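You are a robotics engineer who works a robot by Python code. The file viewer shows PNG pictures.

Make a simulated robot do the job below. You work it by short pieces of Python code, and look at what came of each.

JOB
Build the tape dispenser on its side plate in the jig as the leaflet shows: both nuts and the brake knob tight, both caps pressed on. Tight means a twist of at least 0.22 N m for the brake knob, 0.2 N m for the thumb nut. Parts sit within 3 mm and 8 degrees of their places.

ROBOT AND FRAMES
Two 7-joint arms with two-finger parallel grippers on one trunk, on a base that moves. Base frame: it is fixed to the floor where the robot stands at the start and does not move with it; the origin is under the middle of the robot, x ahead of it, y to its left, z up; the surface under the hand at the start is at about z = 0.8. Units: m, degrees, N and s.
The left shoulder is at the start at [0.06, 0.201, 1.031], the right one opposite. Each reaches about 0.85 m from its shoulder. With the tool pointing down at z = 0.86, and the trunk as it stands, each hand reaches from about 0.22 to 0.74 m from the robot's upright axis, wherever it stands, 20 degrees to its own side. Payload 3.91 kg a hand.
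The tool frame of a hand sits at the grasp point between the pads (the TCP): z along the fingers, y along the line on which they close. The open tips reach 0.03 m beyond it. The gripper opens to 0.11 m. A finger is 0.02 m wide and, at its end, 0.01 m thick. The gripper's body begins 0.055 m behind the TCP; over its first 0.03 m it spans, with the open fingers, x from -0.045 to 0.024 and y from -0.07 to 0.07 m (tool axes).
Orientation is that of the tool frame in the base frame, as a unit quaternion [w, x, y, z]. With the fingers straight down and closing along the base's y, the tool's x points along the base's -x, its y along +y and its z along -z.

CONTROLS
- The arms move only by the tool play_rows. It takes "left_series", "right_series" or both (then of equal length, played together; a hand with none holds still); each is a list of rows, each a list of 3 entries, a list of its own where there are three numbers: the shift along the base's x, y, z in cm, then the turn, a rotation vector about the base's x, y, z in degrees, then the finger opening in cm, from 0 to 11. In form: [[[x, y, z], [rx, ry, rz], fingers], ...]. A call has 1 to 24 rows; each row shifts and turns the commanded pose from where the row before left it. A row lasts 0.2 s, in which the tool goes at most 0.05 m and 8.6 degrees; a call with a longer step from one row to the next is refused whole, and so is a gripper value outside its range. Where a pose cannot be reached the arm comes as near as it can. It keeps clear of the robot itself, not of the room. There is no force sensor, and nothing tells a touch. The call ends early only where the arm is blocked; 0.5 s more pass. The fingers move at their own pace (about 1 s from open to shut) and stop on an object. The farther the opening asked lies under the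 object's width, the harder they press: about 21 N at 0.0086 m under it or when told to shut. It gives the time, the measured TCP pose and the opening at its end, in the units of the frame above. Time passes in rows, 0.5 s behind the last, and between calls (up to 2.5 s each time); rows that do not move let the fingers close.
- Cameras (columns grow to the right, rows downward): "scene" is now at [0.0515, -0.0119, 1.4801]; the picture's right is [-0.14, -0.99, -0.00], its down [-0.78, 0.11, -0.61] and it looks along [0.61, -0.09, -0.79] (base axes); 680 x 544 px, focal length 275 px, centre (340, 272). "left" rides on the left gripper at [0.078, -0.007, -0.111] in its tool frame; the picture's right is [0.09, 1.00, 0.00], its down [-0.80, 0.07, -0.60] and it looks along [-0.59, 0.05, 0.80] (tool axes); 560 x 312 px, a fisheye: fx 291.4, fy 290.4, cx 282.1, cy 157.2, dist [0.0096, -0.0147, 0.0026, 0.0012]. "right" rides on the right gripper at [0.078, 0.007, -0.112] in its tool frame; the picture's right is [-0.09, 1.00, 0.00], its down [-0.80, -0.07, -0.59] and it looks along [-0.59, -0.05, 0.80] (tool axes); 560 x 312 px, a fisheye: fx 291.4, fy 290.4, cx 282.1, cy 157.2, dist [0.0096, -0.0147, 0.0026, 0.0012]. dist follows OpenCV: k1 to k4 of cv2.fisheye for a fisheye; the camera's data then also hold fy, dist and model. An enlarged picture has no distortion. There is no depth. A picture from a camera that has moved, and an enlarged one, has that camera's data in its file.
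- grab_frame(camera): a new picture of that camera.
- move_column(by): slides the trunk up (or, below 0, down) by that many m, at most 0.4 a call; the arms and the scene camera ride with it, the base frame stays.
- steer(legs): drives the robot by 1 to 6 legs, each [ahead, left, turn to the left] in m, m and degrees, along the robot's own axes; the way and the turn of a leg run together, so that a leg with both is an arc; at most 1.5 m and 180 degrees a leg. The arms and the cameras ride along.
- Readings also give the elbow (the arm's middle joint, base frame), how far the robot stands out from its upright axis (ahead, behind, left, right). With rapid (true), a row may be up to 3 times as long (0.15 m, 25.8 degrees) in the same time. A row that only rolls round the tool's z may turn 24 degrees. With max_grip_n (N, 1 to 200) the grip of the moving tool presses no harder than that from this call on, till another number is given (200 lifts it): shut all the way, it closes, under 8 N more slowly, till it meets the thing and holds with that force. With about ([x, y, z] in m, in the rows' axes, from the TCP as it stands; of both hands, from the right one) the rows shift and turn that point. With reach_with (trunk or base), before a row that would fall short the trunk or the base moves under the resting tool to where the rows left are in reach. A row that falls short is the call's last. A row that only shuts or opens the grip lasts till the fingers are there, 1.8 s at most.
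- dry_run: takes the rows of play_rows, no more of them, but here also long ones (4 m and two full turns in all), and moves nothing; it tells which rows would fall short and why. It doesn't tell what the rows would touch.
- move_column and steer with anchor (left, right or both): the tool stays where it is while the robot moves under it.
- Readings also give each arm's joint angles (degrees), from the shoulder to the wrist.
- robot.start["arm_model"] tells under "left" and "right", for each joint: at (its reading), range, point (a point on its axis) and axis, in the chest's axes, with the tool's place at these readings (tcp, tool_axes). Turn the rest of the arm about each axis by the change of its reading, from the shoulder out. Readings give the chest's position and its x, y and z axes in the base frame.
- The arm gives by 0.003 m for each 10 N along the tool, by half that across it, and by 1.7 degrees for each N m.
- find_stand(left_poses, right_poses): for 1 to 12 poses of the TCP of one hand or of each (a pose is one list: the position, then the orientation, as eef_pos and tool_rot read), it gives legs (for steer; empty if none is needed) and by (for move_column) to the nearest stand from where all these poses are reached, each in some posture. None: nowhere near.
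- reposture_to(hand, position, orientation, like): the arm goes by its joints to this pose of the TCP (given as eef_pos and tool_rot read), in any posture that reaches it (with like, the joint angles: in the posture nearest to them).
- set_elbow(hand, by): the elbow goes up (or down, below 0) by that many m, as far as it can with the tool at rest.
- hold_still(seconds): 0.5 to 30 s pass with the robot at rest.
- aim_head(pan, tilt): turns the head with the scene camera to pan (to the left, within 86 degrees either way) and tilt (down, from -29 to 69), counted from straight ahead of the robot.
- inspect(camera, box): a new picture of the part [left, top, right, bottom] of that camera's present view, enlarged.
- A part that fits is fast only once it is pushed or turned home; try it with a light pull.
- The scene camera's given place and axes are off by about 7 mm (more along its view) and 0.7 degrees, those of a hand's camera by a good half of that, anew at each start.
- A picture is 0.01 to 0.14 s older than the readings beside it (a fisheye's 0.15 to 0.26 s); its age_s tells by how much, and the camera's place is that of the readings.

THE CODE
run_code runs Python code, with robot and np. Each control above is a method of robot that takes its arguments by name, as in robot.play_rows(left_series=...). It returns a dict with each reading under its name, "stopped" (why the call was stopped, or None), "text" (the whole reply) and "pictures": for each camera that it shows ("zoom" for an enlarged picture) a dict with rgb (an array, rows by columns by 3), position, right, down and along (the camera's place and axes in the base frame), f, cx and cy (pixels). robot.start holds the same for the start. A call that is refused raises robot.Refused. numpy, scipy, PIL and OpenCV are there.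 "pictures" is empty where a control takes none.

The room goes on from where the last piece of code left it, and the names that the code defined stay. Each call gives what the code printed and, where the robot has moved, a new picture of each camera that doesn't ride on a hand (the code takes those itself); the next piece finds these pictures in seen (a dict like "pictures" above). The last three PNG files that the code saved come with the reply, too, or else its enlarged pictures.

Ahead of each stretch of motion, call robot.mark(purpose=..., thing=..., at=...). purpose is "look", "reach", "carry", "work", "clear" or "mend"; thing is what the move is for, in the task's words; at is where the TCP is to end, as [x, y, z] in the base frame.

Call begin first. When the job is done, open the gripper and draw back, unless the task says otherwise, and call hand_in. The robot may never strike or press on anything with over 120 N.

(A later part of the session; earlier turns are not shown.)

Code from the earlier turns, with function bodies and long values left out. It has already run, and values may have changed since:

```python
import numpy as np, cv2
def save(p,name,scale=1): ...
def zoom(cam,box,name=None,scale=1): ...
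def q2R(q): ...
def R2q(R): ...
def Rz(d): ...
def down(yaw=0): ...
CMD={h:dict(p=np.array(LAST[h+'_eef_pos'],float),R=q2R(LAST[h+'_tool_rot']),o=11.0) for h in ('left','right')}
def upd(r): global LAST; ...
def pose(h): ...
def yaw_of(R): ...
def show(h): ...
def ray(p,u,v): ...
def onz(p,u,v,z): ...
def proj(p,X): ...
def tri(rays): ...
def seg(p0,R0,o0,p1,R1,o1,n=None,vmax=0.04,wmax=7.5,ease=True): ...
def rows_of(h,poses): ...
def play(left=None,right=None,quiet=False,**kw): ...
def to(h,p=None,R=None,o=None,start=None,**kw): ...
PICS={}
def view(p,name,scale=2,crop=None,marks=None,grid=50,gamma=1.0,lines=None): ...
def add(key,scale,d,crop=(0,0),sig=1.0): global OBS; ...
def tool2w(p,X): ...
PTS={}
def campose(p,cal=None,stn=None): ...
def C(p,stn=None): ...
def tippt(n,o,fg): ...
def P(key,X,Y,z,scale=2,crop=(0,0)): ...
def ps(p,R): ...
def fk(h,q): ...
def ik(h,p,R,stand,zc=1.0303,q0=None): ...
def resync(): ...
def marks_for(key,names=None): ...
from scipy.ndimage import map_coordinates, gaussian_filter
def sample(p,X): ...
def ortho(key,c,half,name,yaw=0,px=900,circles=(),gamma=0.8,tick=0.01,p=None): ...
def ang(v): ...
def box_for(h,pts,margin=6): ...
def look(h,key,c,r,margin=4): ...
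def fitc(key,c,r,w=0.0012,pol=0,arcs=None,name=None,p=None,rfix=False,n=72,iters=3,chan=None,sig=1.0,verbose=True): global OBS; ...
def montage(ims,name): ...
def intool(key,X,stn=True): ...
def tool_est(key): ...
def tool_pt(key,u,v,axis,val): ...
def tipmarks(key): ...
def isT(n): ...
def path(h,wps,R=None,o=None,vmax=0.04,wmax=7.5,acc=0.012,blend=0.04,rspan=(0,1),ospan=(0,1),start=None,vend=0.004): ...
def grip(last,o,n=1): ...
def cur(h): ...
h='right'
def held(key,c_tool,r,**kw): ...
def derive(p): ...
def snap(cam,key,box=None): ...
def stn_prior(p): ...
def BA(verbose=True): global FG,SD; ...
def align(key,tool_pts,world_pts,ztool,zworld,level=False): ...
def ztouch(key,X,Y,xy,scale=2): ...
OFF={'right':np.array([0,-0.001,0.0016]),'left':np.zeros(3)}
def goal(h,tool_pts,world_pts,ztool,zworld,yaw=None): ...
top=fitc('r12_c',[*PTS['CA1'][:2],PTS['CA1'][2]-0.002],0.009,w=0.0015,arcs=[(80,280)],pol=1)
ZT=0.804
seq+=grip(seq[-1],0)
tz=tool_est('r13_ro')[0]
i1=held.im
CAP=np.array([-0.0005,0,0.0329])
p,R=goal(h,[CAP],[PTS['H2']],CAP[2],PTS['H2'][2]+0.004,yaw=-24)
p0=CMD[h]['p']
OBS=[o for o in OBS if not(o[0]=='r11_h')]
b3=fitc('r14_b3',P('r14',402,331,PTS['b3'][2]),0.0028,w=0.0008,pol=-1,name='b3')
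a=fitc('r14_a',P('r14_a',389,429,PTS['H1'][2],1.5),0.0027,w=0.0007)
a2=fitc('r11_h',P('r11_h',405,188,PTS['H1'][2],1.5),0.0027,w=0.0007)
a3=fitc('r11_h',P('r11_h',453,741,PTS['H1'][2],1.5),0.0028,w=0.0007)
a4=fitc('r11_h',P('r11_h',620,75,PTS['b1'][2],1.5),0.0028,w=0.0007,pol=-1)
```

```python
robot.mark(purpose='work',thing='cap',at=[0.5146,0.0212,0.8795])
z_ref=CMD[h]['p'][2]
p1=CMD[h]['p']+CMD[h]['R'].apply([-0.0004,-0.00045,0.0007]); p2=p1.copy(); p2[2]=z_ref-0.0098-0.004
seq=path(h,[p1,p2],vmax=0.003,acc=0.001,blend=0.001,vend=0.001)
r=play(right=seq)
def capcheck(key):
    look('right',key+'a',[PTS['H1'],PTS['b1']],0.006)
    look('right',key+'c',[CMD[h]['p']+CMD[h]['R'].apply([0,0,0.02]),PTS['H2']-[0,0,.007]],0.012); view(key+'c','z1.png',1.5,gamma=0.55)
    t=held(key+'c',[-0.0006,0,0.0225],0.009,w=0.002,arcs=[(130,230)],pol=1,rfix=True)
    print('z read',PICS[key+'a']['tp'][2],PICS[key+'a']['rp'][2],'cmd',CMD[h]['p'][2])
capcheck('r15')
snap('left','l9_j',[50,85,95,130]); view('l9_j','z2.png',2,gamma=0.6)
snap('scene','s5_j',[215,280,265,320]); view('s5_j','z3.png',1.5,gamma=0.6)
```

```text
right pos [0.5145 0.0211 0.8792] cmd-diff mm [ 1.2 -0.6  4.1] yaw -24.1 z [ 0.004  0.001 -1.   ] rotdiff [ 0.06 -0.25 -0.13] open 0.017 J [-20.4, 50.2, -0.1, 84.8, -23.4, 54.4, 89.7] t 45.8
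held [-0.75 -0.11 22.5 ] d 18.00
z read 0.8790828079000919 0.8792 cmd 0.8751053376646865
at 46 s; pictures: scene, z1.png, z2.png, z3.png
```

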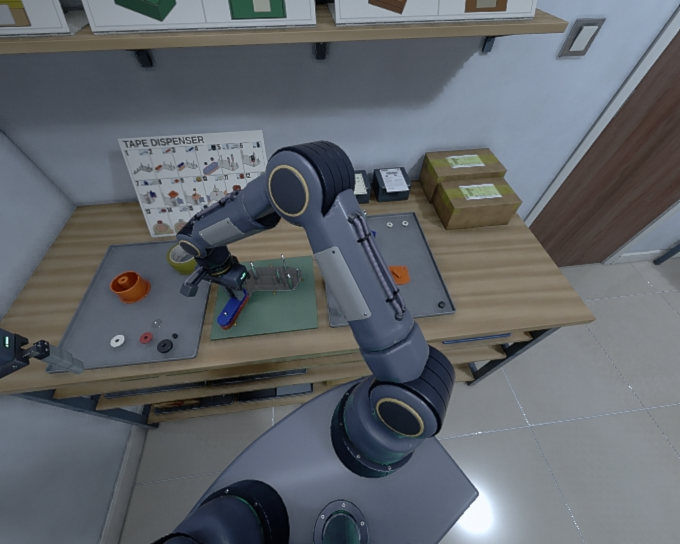

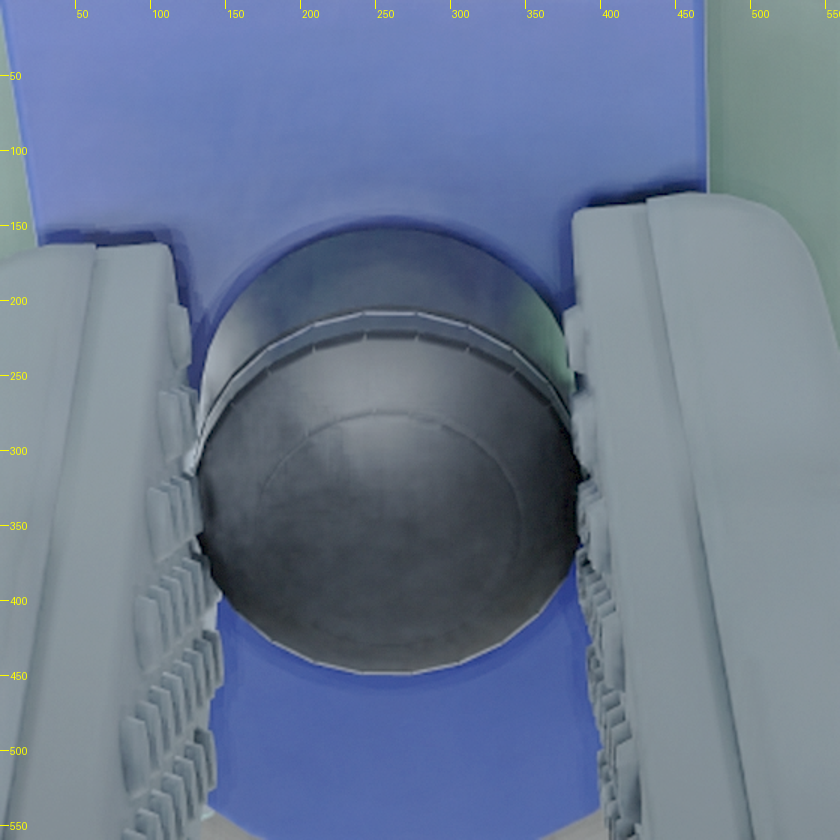

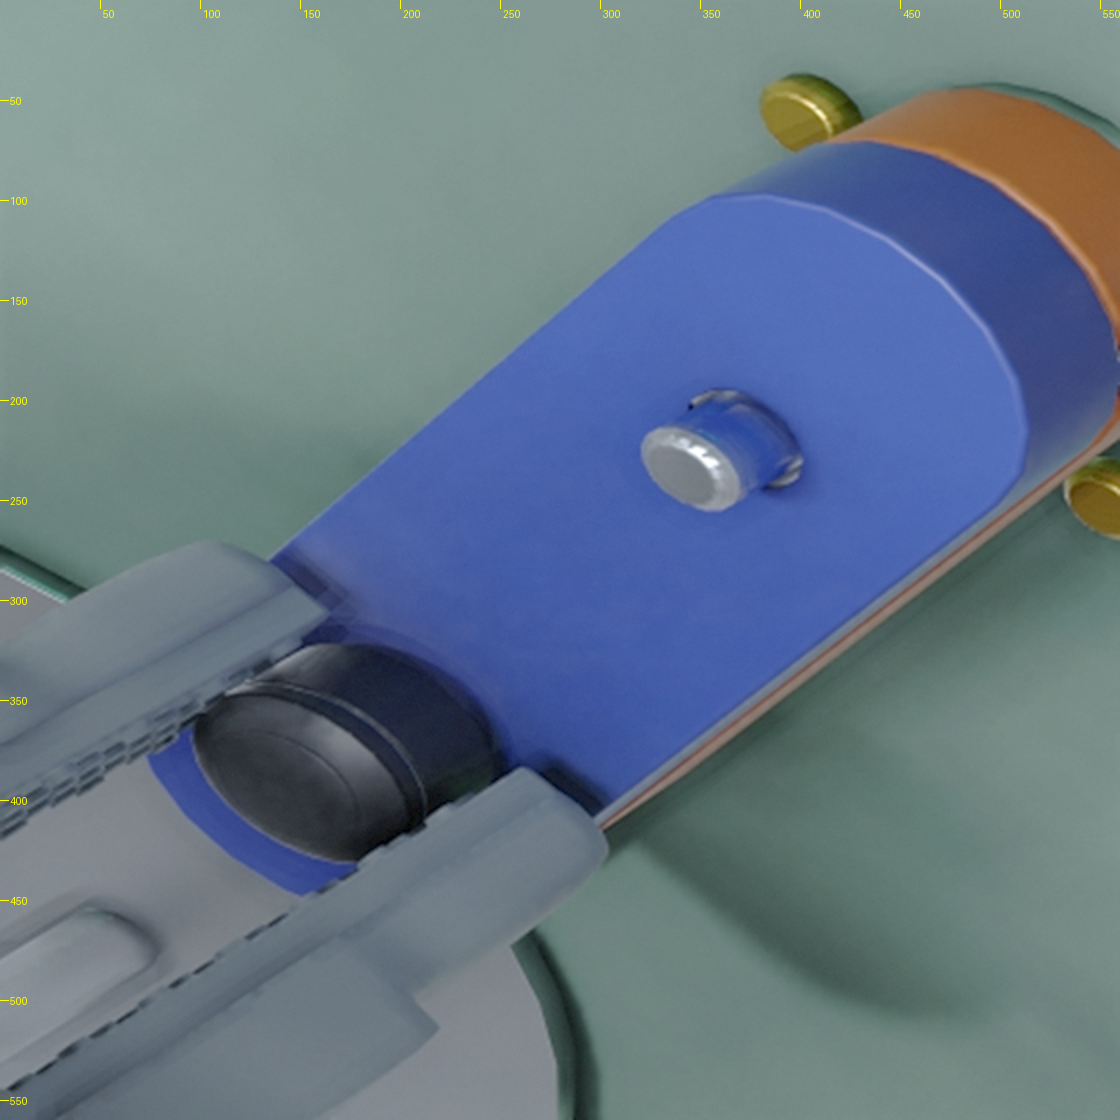

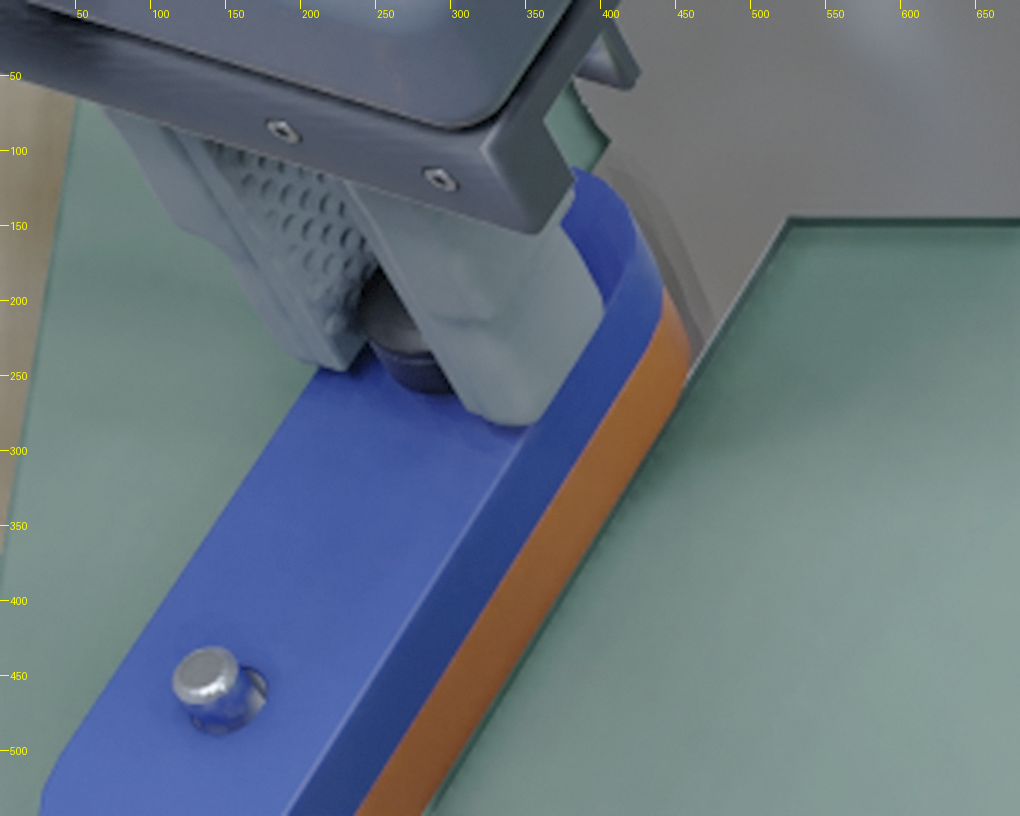

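```python
def h1z(key):
    look('right',key,[PTS['H1'],PTS['b1']],0.006)
    a=fitc(key,PTS['H1']+[.00094,-.00052,0],0.004,w=0.0015,arcs=[(100,260)],verbose=False); b=fitc(key,PTS['b1'],0.0028,w=0.0012,pol=-1,verbose=False)
    p=PICS[key]; f=lambda X:(lambda uv:np.round([(uv[0]-p['cx'])/p['f'],(uv[1]-p['cy'])/p['f']],5))(proj(C(key),X))
    print(key,'z',p['tp'][2].round(4),p['rp'][2],'cmd',CMD[h]['p'][2].round(4),'H1',f(a[0]),'b1',f(b[0]))
h1z('r15z')
c=cur(h); r=play(right=path(h,[c[0]-[0,0,0.0045]],vmax=0.002,acc=0.001,vend=0.001)+[(c[0]-[0,0,0.0045],c[1],0)])
h1z('r16z'); capcheck('r16'); view('r16z','z3.png',1.2,gamma=0.7)
```

```text
r15z z 0.8791 0.8792 cmd 0.8751 H1 [-0.01606 -0.5573 ] b1 [ 0.13426 -0.55822]
right pos [0.515  0.0225 0.8771] cmd-diff mm [1.7 0.8 6.5] yaw -24.0 z [ 0.  0. -1.] rotdiff [ 0.    0.   -0.01] open 0.017 J [-20.3, 50.5, -0.1, 84.5, -23.3, 54.4, 89.5] t 46.7
r16z z 0.8786 0.8771 cmd 0.8706 H1 [-0.0156  -0.55324] b1 [ 0.12887 -0.56227]
held [-0.75 -0.11 22.5 ] d 18.00
z read 0.8786433299675412 0.8771 cmd 0.8706053376646865
at 47 s; pictures: scene, z1.png, z3.png
```

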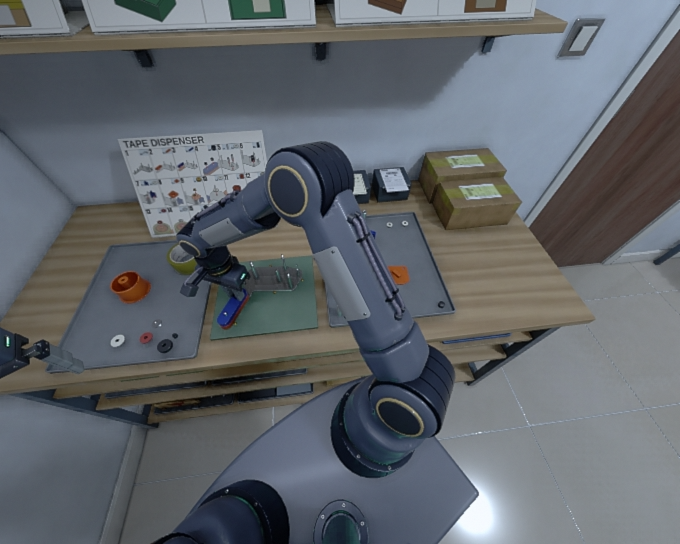

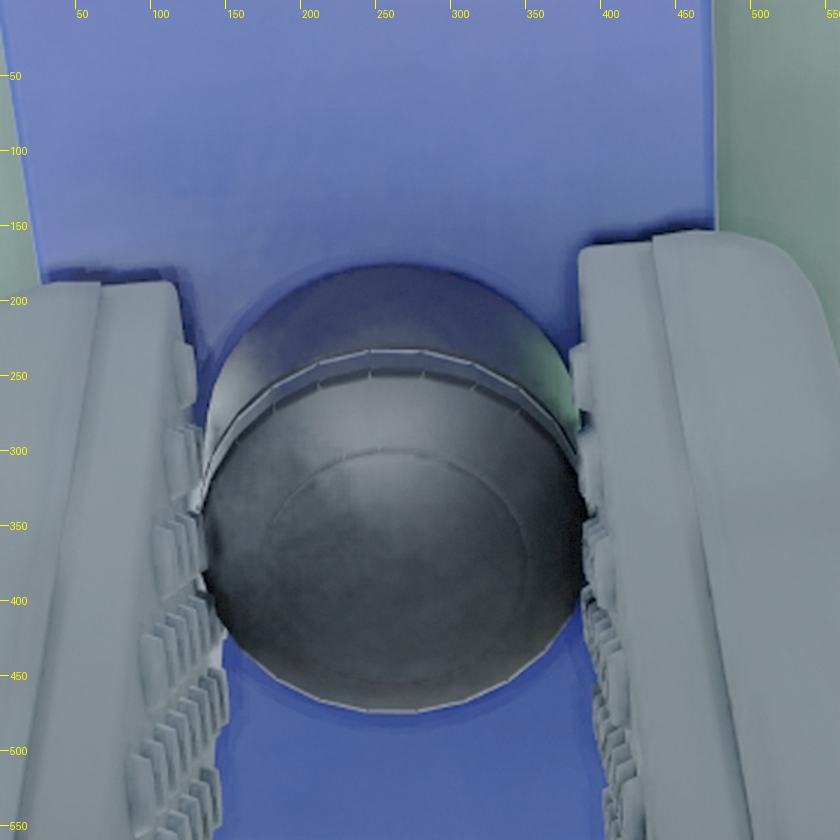

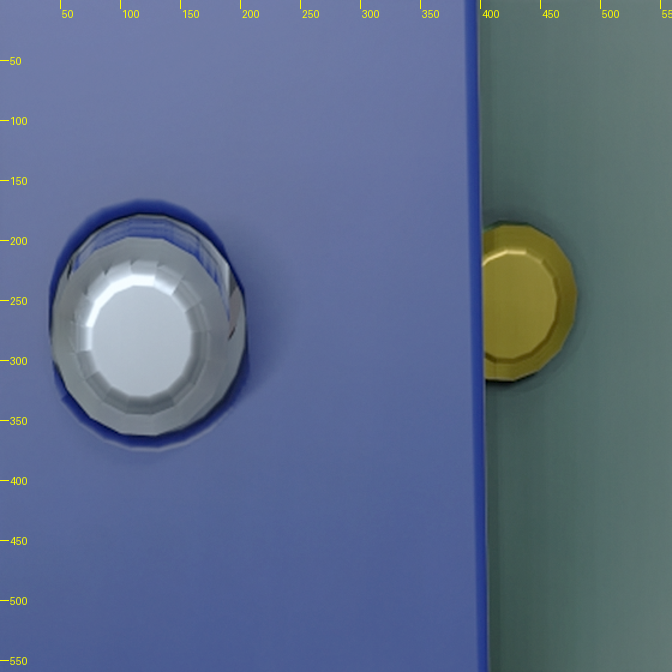

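```python
def toolview(key):
    p=C(key); tp,tR=tool_est(key); M=tR.inv().as_matrix(); q=dict(p)
    q.update(position=M@(p['position']-tp),right=M@p['right'],down=M@p['down'],along=M@p['along']); return q
def width(key,z,xs):
    q=toolview(key); out=[]
    for sgn in (-1,1):
        y=sgn*np.linspace(0.0125,0.0195,281); X=np.stack(np.broadcast_arrays(np.array(xs)[:,None],y[None,:],z),-1); I=sample(q,X)
        bl=I[...,2]/(I.sum(-1)+1); e=[]
        for row in bl:
            a,b=row[:30].mean(),row[-30:].mean(); g=-np.gradient(gaussian_filter(row,4)); j=np.where(row>(a+b)/2)[0].max(); e.append(y[j])
        out.append(np.median(e))
    return (out[1]-out[0])*1000,(out[1]+out[0])*500
print('in hand',width('r8_bl',0.0199,np.linspace(0.014,0.022,9)),width('r9_h',0.0199,np.linspace(0.024,0.030,9)))
for k in ('r15c','r16c'): print(k,width(k,0.0329,np.linspace(0.014,0.022,9)))
print('r14',width('r14_c',0.043,np.linspace(0.014,0.022,9)))
```

```text
in hand (np.float64(31.775), np.float64(0.13750000000000046)) (np.float64(33.85), np.float64(0.15000000000000083))
Traceback (most recent call last):
  File "code44", line 15, in <module>
    for k in ('r15c','r16c'): print(k,width(k,0.0329,np.linspace(0.014,0.022,9)))
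                                      ~~~~~^^^^^^^^^^^^^^^^^^^^^^^^^^^^^^^^^^^^^
  File "code44", line 11, in width
    a,b=row[:30].mean(),row[-30:].mean(); g=-np.gradient(gaussian_filter(row,4)); j=np.where(row>(a+b)/2)[0].max(); e.append(y[j])
                                                                                    ~~~~~~~~~~~~~~~~~~~~~~~~~~~~^^
ValueError: zero-size array to reduction operation maximum which has no identity
at 47 s; pictures: none, as the robot has not moved
```

```python
look('right','r16w',CMD[h]['p']+CMD[h]['R'].apply([0.02,0,0.04]),0.024)
w0=width('r8_bl',0.0199,np.linspace(0.014,0.022,9))[0]; w1=width('r16w',0.0329,np.linspace(0.014,0.022,9))[0]
cz=toolview('r16w')['position'][2]; print(w0,w1,cz,'blue top in tool z',cz+(0.0329-cz)*w0/w1)
view('r16w','z1.png',1.5,gamma=0.6)
```

```text
31.775 31.9 -0.10308754560515468 blue top in tool z 0.03236713344198611
at 47 s; pictures: z1.png
```

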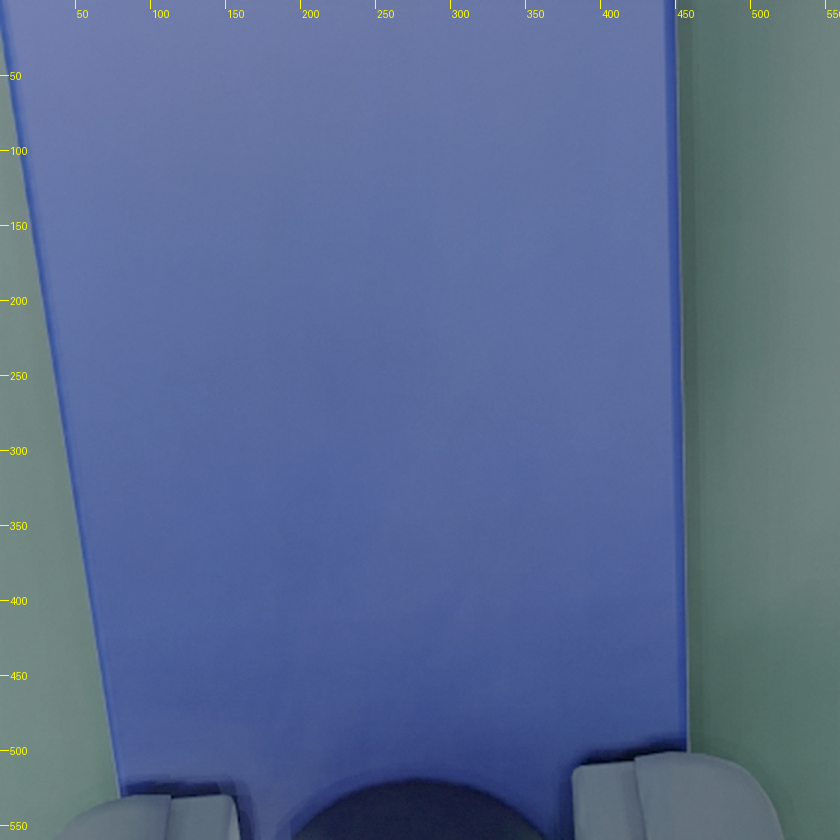

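```python
c=cur(h); r=play(right=path(h,[[c[0][0],c[0][1],0.8797]],vmax=0.003,acc=0.001,vend=0.001))
look('right','r17w',CMD[h]['p']+CMD[h]['R'].apply([0.02,0,0.031]),0.024)
w1=width('r17w',0.0329,np.linspace(0.014,0.022,9))[0]; print(w1,'blue top in tool z',cz+(0.0329-cz)*w0/w1)
h1z('r17z'); capcheck('r17')
snap('scene','s6_j',[215,280,265,320]); view('s6_j','z3.png',1.5,gamma=0.6)
```

```text
right pos [0.5141 0.0213 0.8799] cmd-diff mm [ 0.8 -0.4  0.2] yaw -24.0 z [ 0.  0. -1.] rotdiff [ 0.    0.   -0.01] open 0.017 J [-20.4, 49.9, -0.1, 84.8, -23.1, 54.6, 89.5] t 48.0
31.850000000000005 blue top in tool z 0.03257977815006635
r17z z 0.8795 0.8799 cmd 0.8797 H1 [-0.01557 -0.55256] b1 [ 0.13445 -0.55737]
held [-0.76 -0.1  22.5 ] d 18.00
z read 0.8794605558281416 0.8799 cmd 0.8797
at 48 s; pictures: scene, z1.png, z3.png
```

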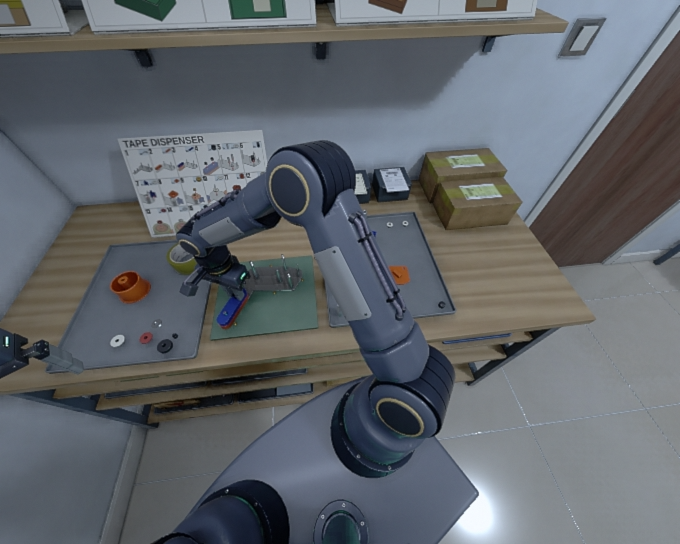

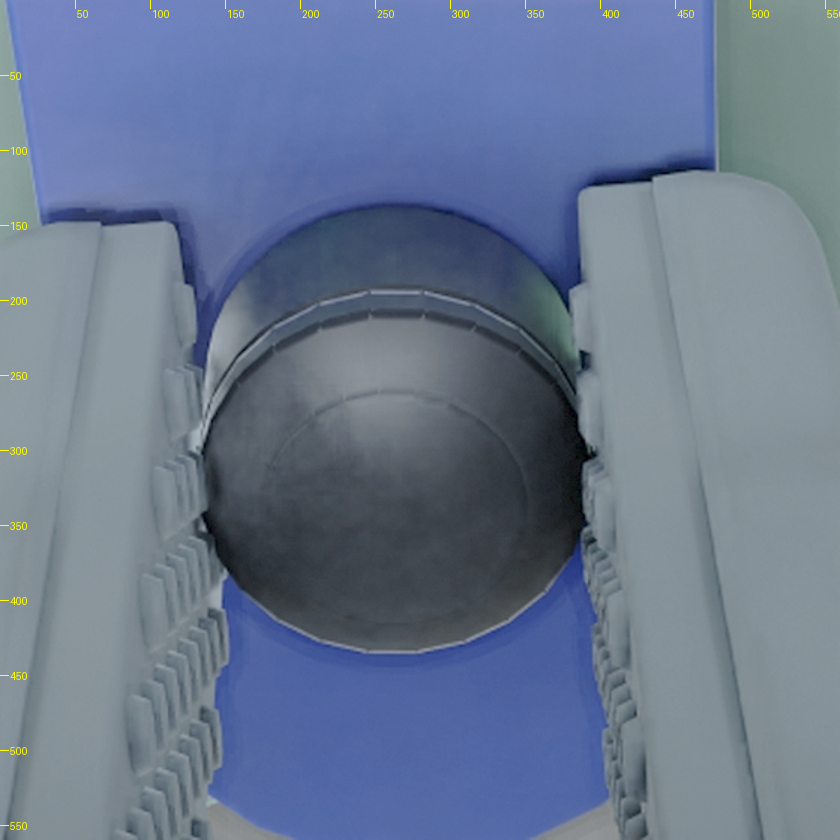

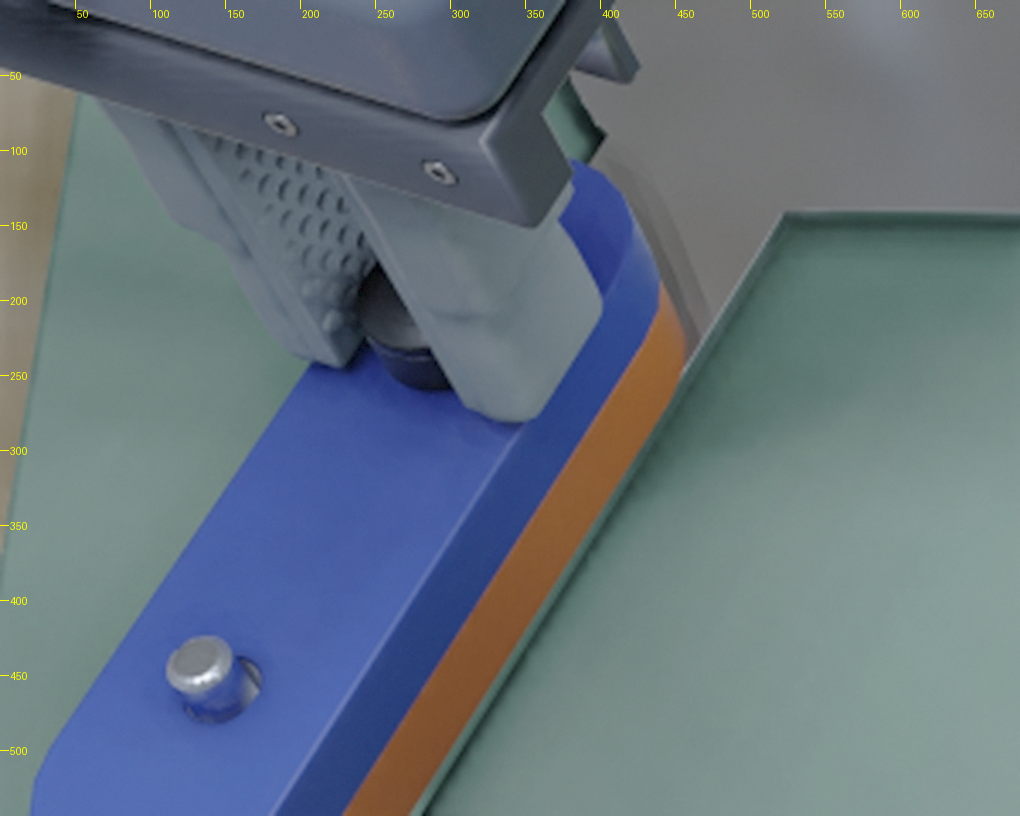

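```python
c=cur(h); seq=path(h,[[c[0][0],c[0][1],0.8772]],vmax=0.002,acc=0.001,vend=0.001)
robot.mark(purpose='clear',thing='cap',at=[0.514,0.021,0.93])
r=play(right=seq+grip(seq[-1],3.0))
ortho('r12',[PTS['CA2'][0],PTS['CA2'][1],0.8145],0.05,'z1.png',circles=[(PTS['CA2'],.009)],gamma=.6)
ortho('s3_caps',[PTS['CA2'][0],PTS['CA2'][1],0.8145],0.05,'z2.png',circles=[(PTS['CA2'],.009)],gamma=.6)
snap('scene','s7_j',[215,280,265,320]); view('s7_j','z3.png',1.5,gamma=0.6)
```

```text
right pos [0.5139 0.0211 0.8796] cmd-diff mm [ 0.6 -0.6  2.4] yaw -24.0 z [-0.    -0.002 -1.   ] rotdiff [-0.11  0.02 -0.01] open 0.03 J [-20.4, 50.2, -0.2, 84.6, -23.1, 54.6, 89.4] t 49.1
at 49 s; pictures: scene, z1.png, z2.png, z3.png
```

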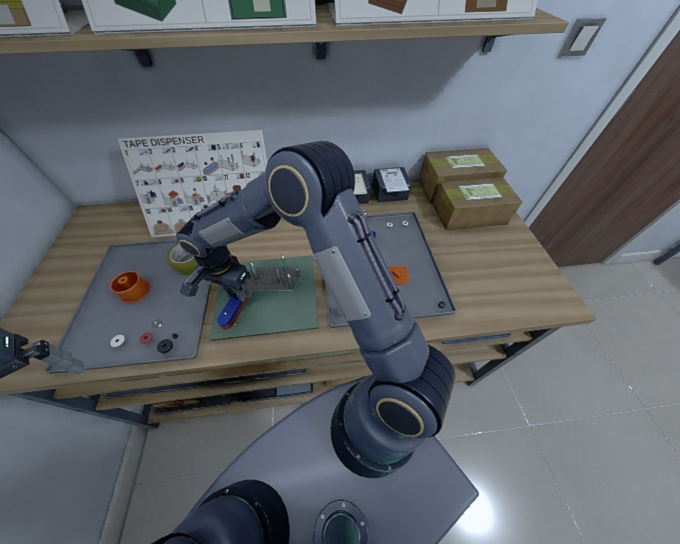

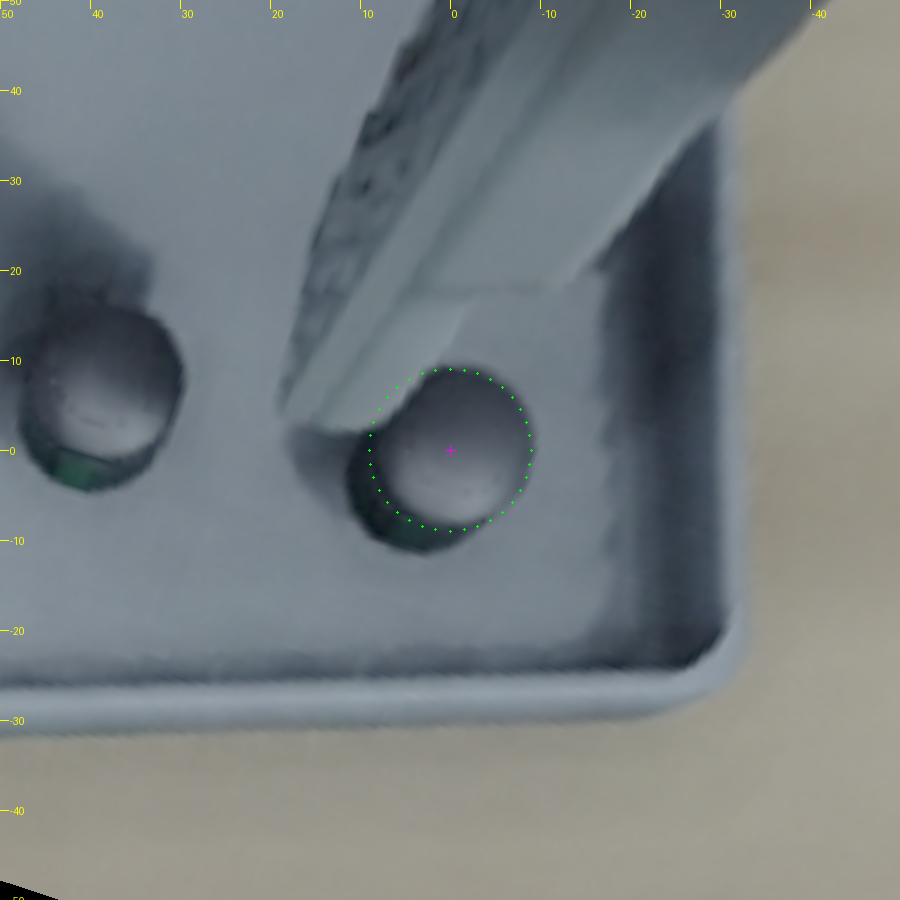

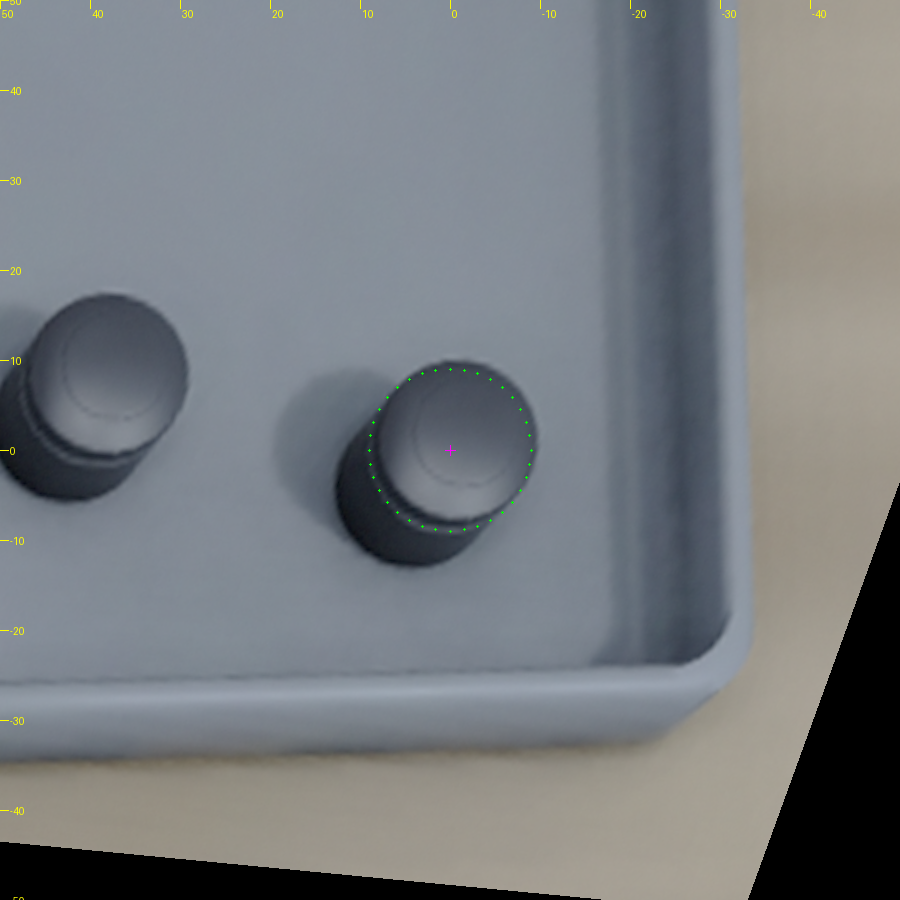

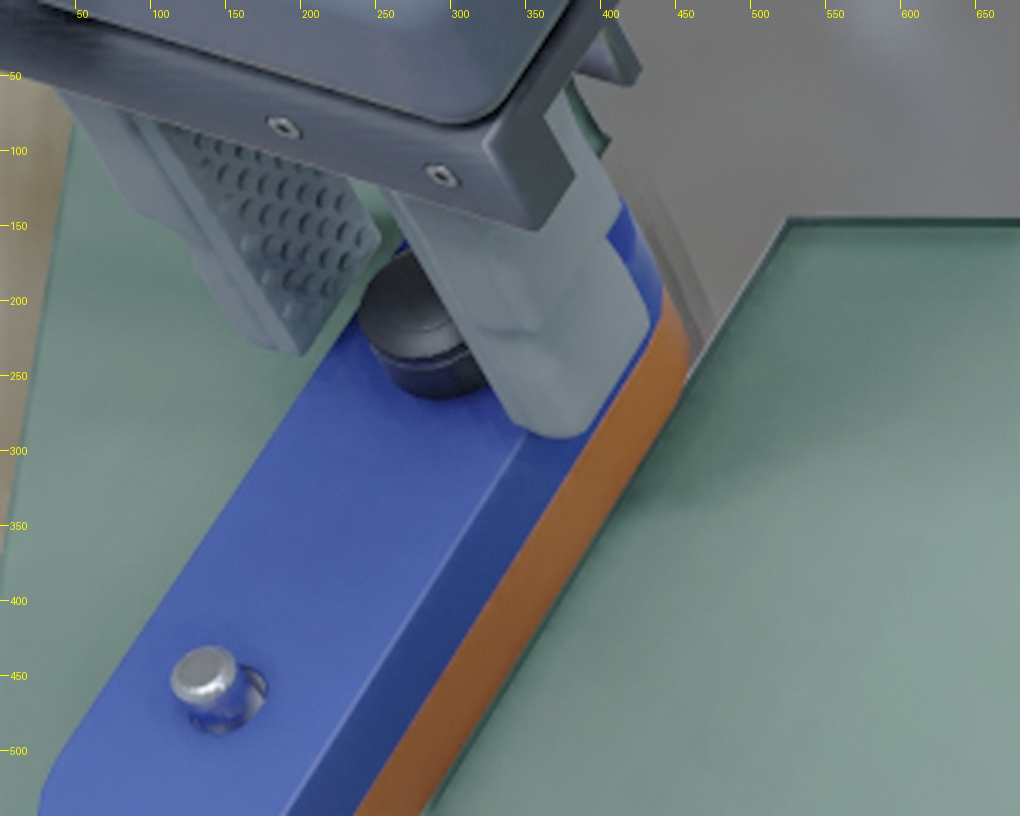

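```python
look('right','r18_a',[PTS['H1'],PTS['b1']],0.006)
a=fitc('r18_a',PTS['H1']+[.00094,-.00052,0],0.0024,w=0.0012,pol=-1); b=fitc('r18_a',PTS['b1'],0.0028,w=0.0012,pol=-1)
H1n=a[0]-b[0]+PTS['b1']; print('H1 shift',((H1n-PTS['H1'])*1000).round(2))
ortho('r18_a',a[0],0.022,'z2.png',px=700,circles=[a,b],tick=.005)
ca=np.array([PTS['CA2'][0],PTS['CA2'][1]-0.0003,0])
robot.mark(purpose='reach',thing='cap',at=[ca[0],ca[1],0.837])
p0=CMD[h]['p']
r=play(right=path(h,[[p0[0],p0[1],0.935],[ca[0],ca[1]+0.01,0.935],[ca[0]-0.0015,ca[1]+0.0005,0.858]],R=down(0),o=2.6,ospan=(0.2,0.6),rspan=(0.15,0.85),blend=0.05))
look('right','r19_c',PTS['CA2'],0.018); look('right','r19_ro',PTS['RO'],0.016)
a=fitc('r19_ro',PTS['RO'],0.00445,w=0.002,pol=1,name='RO'); look('right','r19_c1',PTS['C1'],0.01); b=fitc('r19_c1',PTS['C1'],0.0034,w=0.002,name='C1')
BA(False)
top=fitc('r19_c',[*PTS['CA2'][:2],0.8144],0.009,w=0.002,arcs=[(80,280)],pol=1)
ortho('r19_c',top[0],0.02,'z1.png',px=700,circles=[top],tick=.005,gamma=.55); print(tool_est('r19_c')[0]-CMD[h]['p'])
```

```text
fit r18_a [0.46374 0.04406 0.85391] d 4.80 mad 0.032 n 72
fit r18_a [0.47686 0.05991 0.81412] d 5.54 mad 0.029 n 53
H1 shift [ 1.07 -0.32  0.  ]
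right pos [ 0.4545 -0.5352  0.8599] cmd-diff mm [-0.   1.1  1.9] yaw -0.1 z [ 0.     0.002 -1.   ] rotdiff [ 0.11  0.   -0.11] open 0.0272 J [33.1, 10.8, -35.7, 121.1, -2.1, 31.6, -35.4] t 54.1
fit RO [ 0.47557 -0.39225  0.85077] d 8.87 mad 0.027 n 72
fit C1 [ 0.55567 -0.40184  0.80813] d 7.98 mad 0.289 n 72
rms 0.33 big []
right rot deg [ 0.11 -0.66 -0.17] t mm [-1.4 -0.2 10.3] sd [0.08 0.05 0.03] [0.1 0.3 0.6]
fit r19_c [ 0.4569  -0.53692  0.8144 ] d 18.05 mad 0.025 n 41
[4.58474298e-04 2.52751663e-05 1.97332175e-03]
at 54 s; pictures: scene, z2.png, z1.png
```

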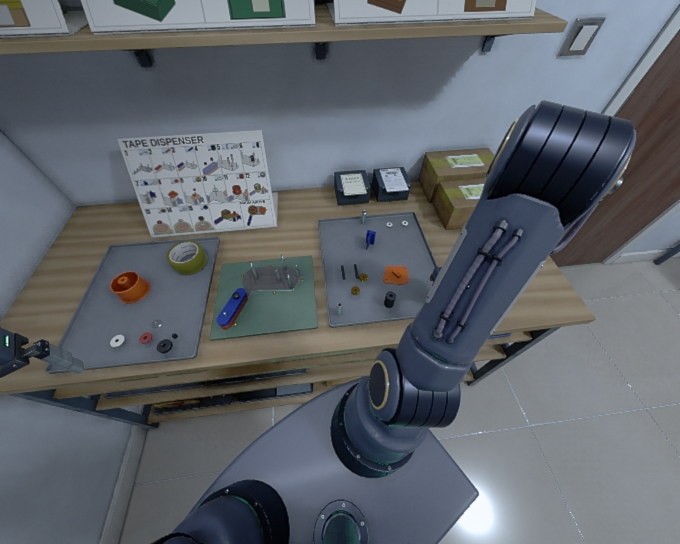

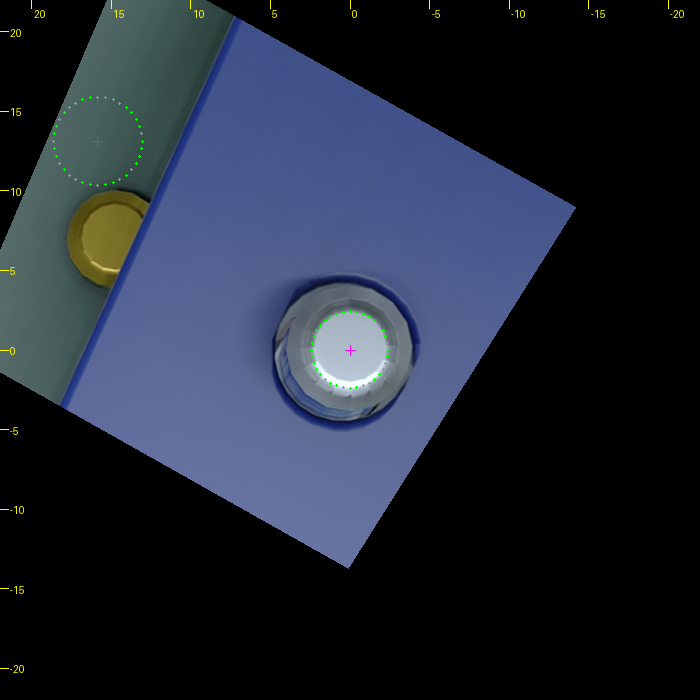

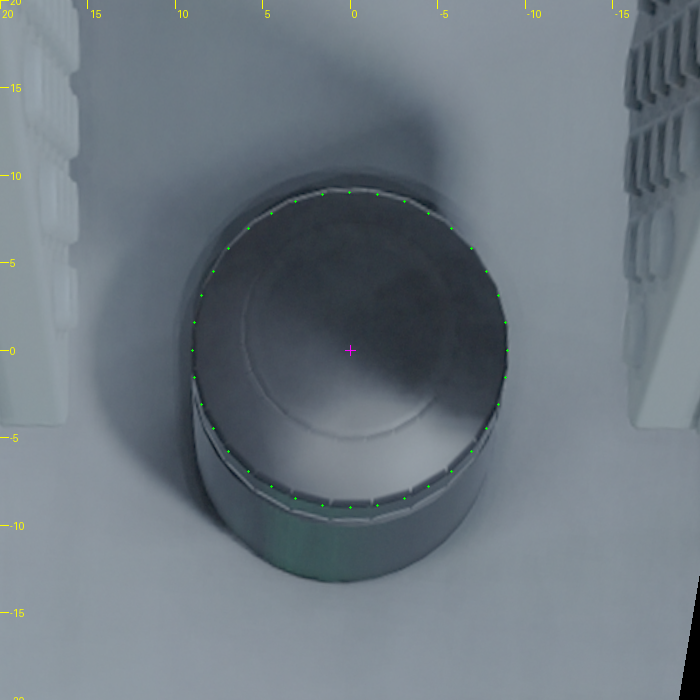

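```python
OBS=[o for o in OBS if not(o[0]=='r19_c1')]
p,R=align('r19_c',[[0,0,0]],[top[0]],0.0328,ZT)
seq=path(h,[p+[0,0,0.012],p],R=R,o=2.35,ospan=(0,0.4),acc=0.006,blend=0.005); seq+=grip(seq[-1],0)
r=play(right=seq)
look('right','r20_c',CMD[h]['p']+CMD[h]['R'].apply([0,0,0.024]),0.016)
tz=(PICS['r20_c']['tp'][2]+PICS['r20_c']['rp'][2]+2*(CMD[h]['p'][2]+0.0018))/4; print(tz)
t=held('r20_c',[0,0,tz-0.8144],0.009,w=0.002,arcs=[(130,230)],pol=1,rfix=True); i1=held.im
b=held('r20_c',[0,0,tz-ZT],0.009,w=0.002,arcs=[(-50,50)],pol=1,rfix=True); montage([i1,held.im],'z1.png')
CAP=np.array([(t[0][0]+b[0][0])/2,(t[0][1]+b[0][1])/2,tz-ZT]); OFF['right']=np.array([0.0007,-0.0005,0.0009])
p,R=goal(h,[CAP],[H1n],CAP[2],PTS['H1'][2]+0.005,yaw=-24)
robot.mark(purpose='carry',thing='cap',at=[p[0],p[1],0.878])
p0=CMD[h]['p']
r=play(right=path(h,[[p0[0],p0[1],0.935],[p[0],p[1]-0.02,0.935],p+[0,0,0.012],p],R=R,rspan=(0.15,0.85),blend=0.05,vend=0.002))
view(snap('right','r21'),'z2.png',2,gamma=0.8)
look('right','r21_c',[CMD[h]['p']+CMD[h]['R'].apply([0,0,0.024]),PTS['b1'],PTS['b2']],0.008); view('r21_c','z3.png',2,gamma=0.55,marks=marks_for('r21_c',['b1','b2']))
```

```text
shift mm [  1.91  -0.76 -23.17] turn 0.00
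right pos [ 0.4575 -0.5378  0.8367] cmd-diff mm [ 1.1 -0.8  1.9] yaw -0.1 z [-0.002  0.002 -1.   ] rotdiff [ 0.11  0.11 -0.11] open 0.0167 J [36.5, 15.4, -33.5, 120.9, 2.3, 27.7, -39.3] t 55.8
0.8366798434130674
held [ 1.07 -0.13 22.28] d 18.00
held [ 1.17  0.08 32.68] d 18.00
right pos [0.465  0.0453 0.8927] cmd-diff mm [0.8 1.3 1.9] yaw -24.1 z [ 0.003 -0.003 -1.   ] rotdiff [-0.16 -0.2  -0.13] open 0.0167 J [-24.2, 49.3, 4.3, 87.5, -26.0, 55.7, 98.5] t 61.1
at 61 s; pictures: scene, z1.png, z2.png, z3.png
```

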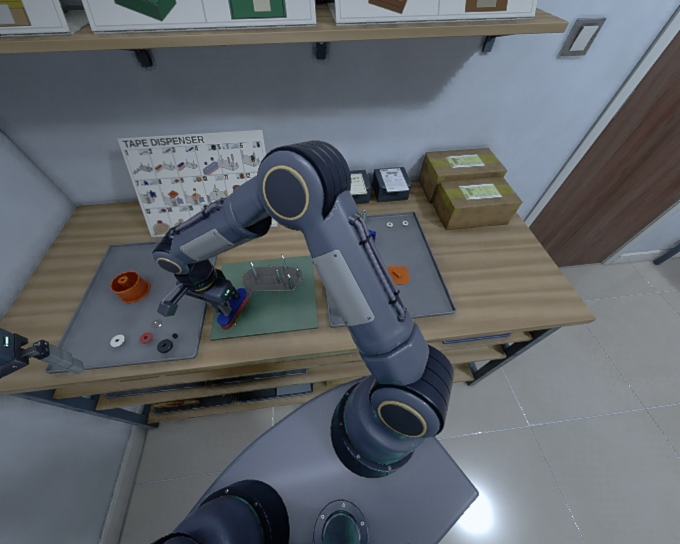

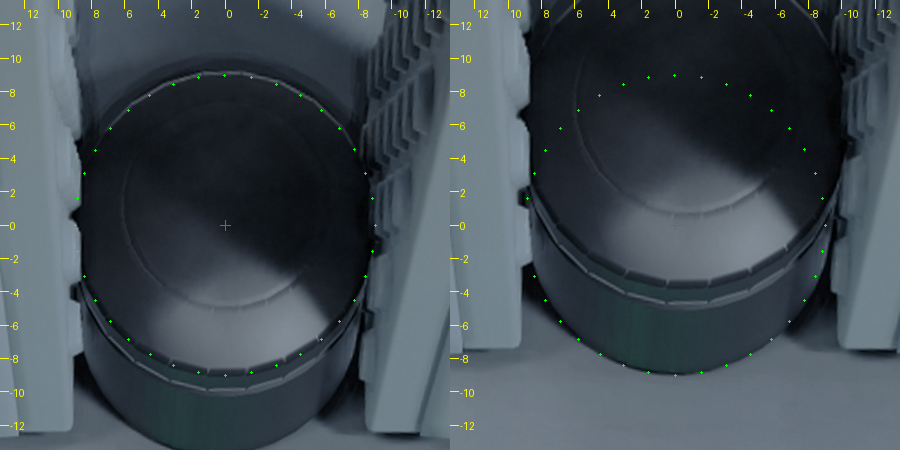

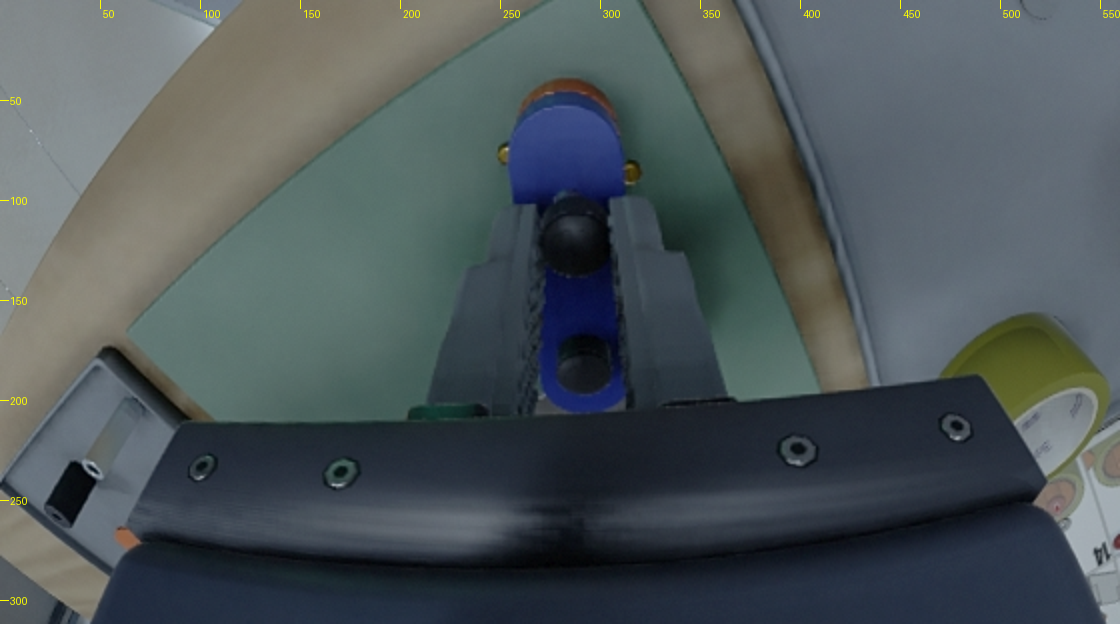

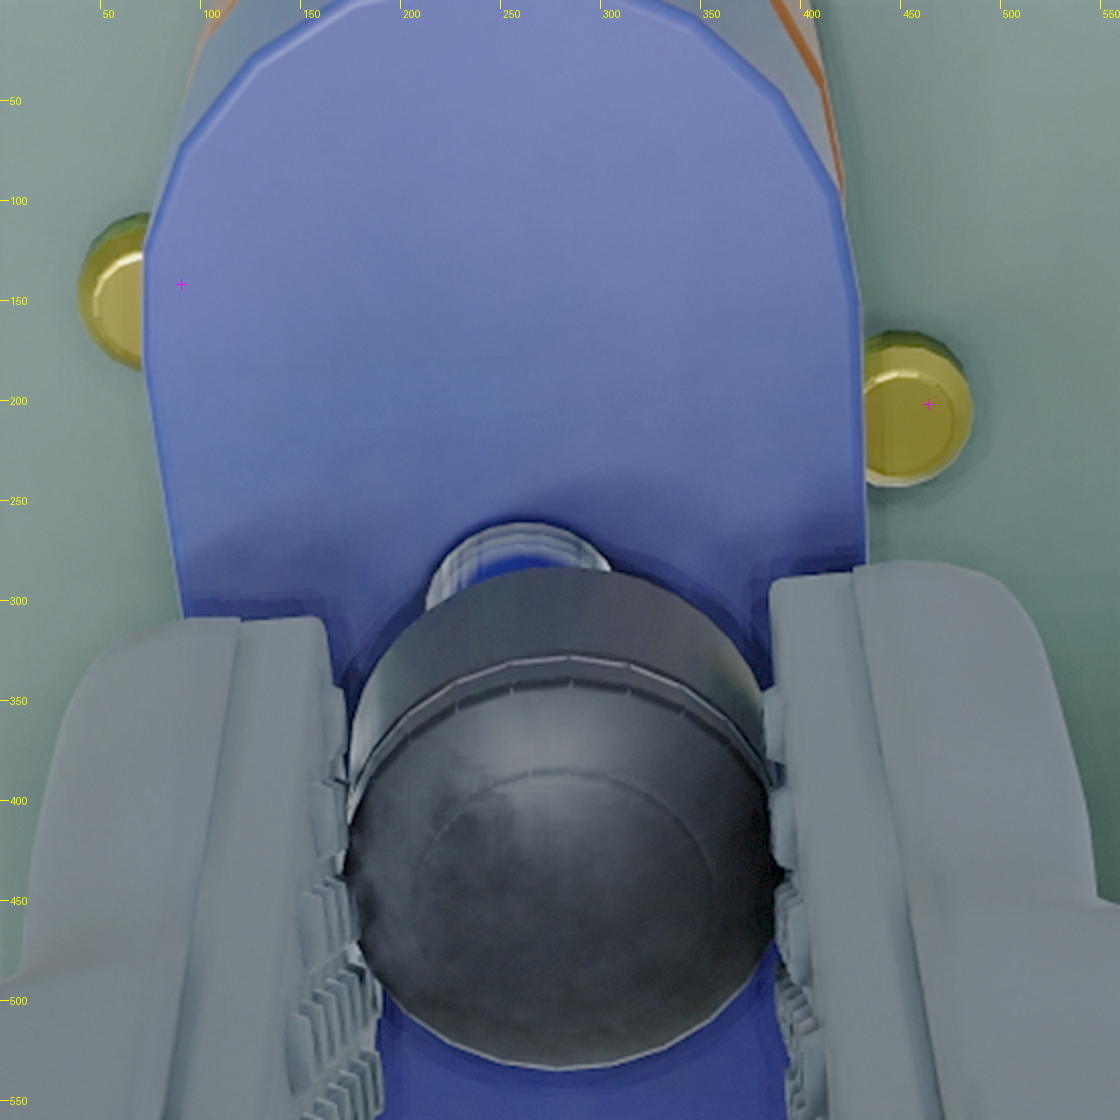

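```python
b=fitc('r21_c',P('r21_c',903,423,PTS['b1'][2]),0.0028,w=0.0007,pol=-1,name='b1'); b2=fitc('r21_c',P('r21_c',144,303,PTS['b2'][2]),0.0028,w=0.0006,pol=-1,arcs=[(-110,-10),(200,260)],rfix=True,name='b2',sig=2)
BA(False); print(tool_est('r21_c')[0]-CMD[h]['p'])
print('H1 in tool',(intool('r21_c',H1n)*1000).round(2),'cap',CAP)
zb=intool('r21_c',[*H1n[:2],0.8452])[2]
hole=held('r21_c',[0.001,-0.0017,zb],0.0046,w=0.001,arcs=[(-60,50)],rfix=True,pol=-1); i1=held.im
t=held('r21_c',[0.001,0,0.0223],0.009,w=0.002,arcs=[(130,230)],pol=1,rfix=True)
montage([i1,ortho('r21_c',b2[0],0.007,None,px=450,circles=[b2],tick=.002)],'z1.png')
p,R=align('r21_c',[CAP],[H1n],CAP[2],H1n[2]+0.002)
r=play(right=path(h,[p],vmax=0.003,acc=0.001,vend=0.001))
look('right','r22_c',[CMD[h]['p']+CMD[h]['R'].apply([0,0,0.024]),PTS['b1'],PTS['b2']],0.008); view('r22_c','z3.png',2,gamma=0.55,marks=marks_for('r22_c',['b1','b2']))
```

```text
fit b1 [0.47698 0.05796 0.8142 ] d 5.79 mad 0.031 n 56
fit b2 [0.45167 0.02582 0.81466] d 5.60 mad 0.076 n 26
rms 0.33 big []
right rot deg [ 0.14 -0.66 -0.17] t mm [-1.4 -0.1 10.2] sd [0.08 0.05 0.03] [0.1 0.3 0.6]
[0.00111685 0.00098236 0.00189209]
H1 in tool [ 1.02 -1.58 38.75] cap [ 1.11927323e-03 -2.79200540e-05  3.26798434e-02]
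held [ 0.88 -1.74 47.46] d 9.20
held [ 0.94 -0.1  22.3 ] d 18.00
shift mm [-0.52 -1.46 -4.07] turn 0.00
right pos [0.4651 0.0436 0.8881] cmd-diff mm [1.4 1.  1.4] yaw -24.1 z [ 0.003 -0.003 -1.   ] rotdiff [-0.16 -0.2  -0.13] open 0.0167 J [-24.2, 49.6, 4.1, 87.8, -26.1, 55.0, 98.6] t 62.0
at 62 s; pictures: scene, z1.png, z3.png
```

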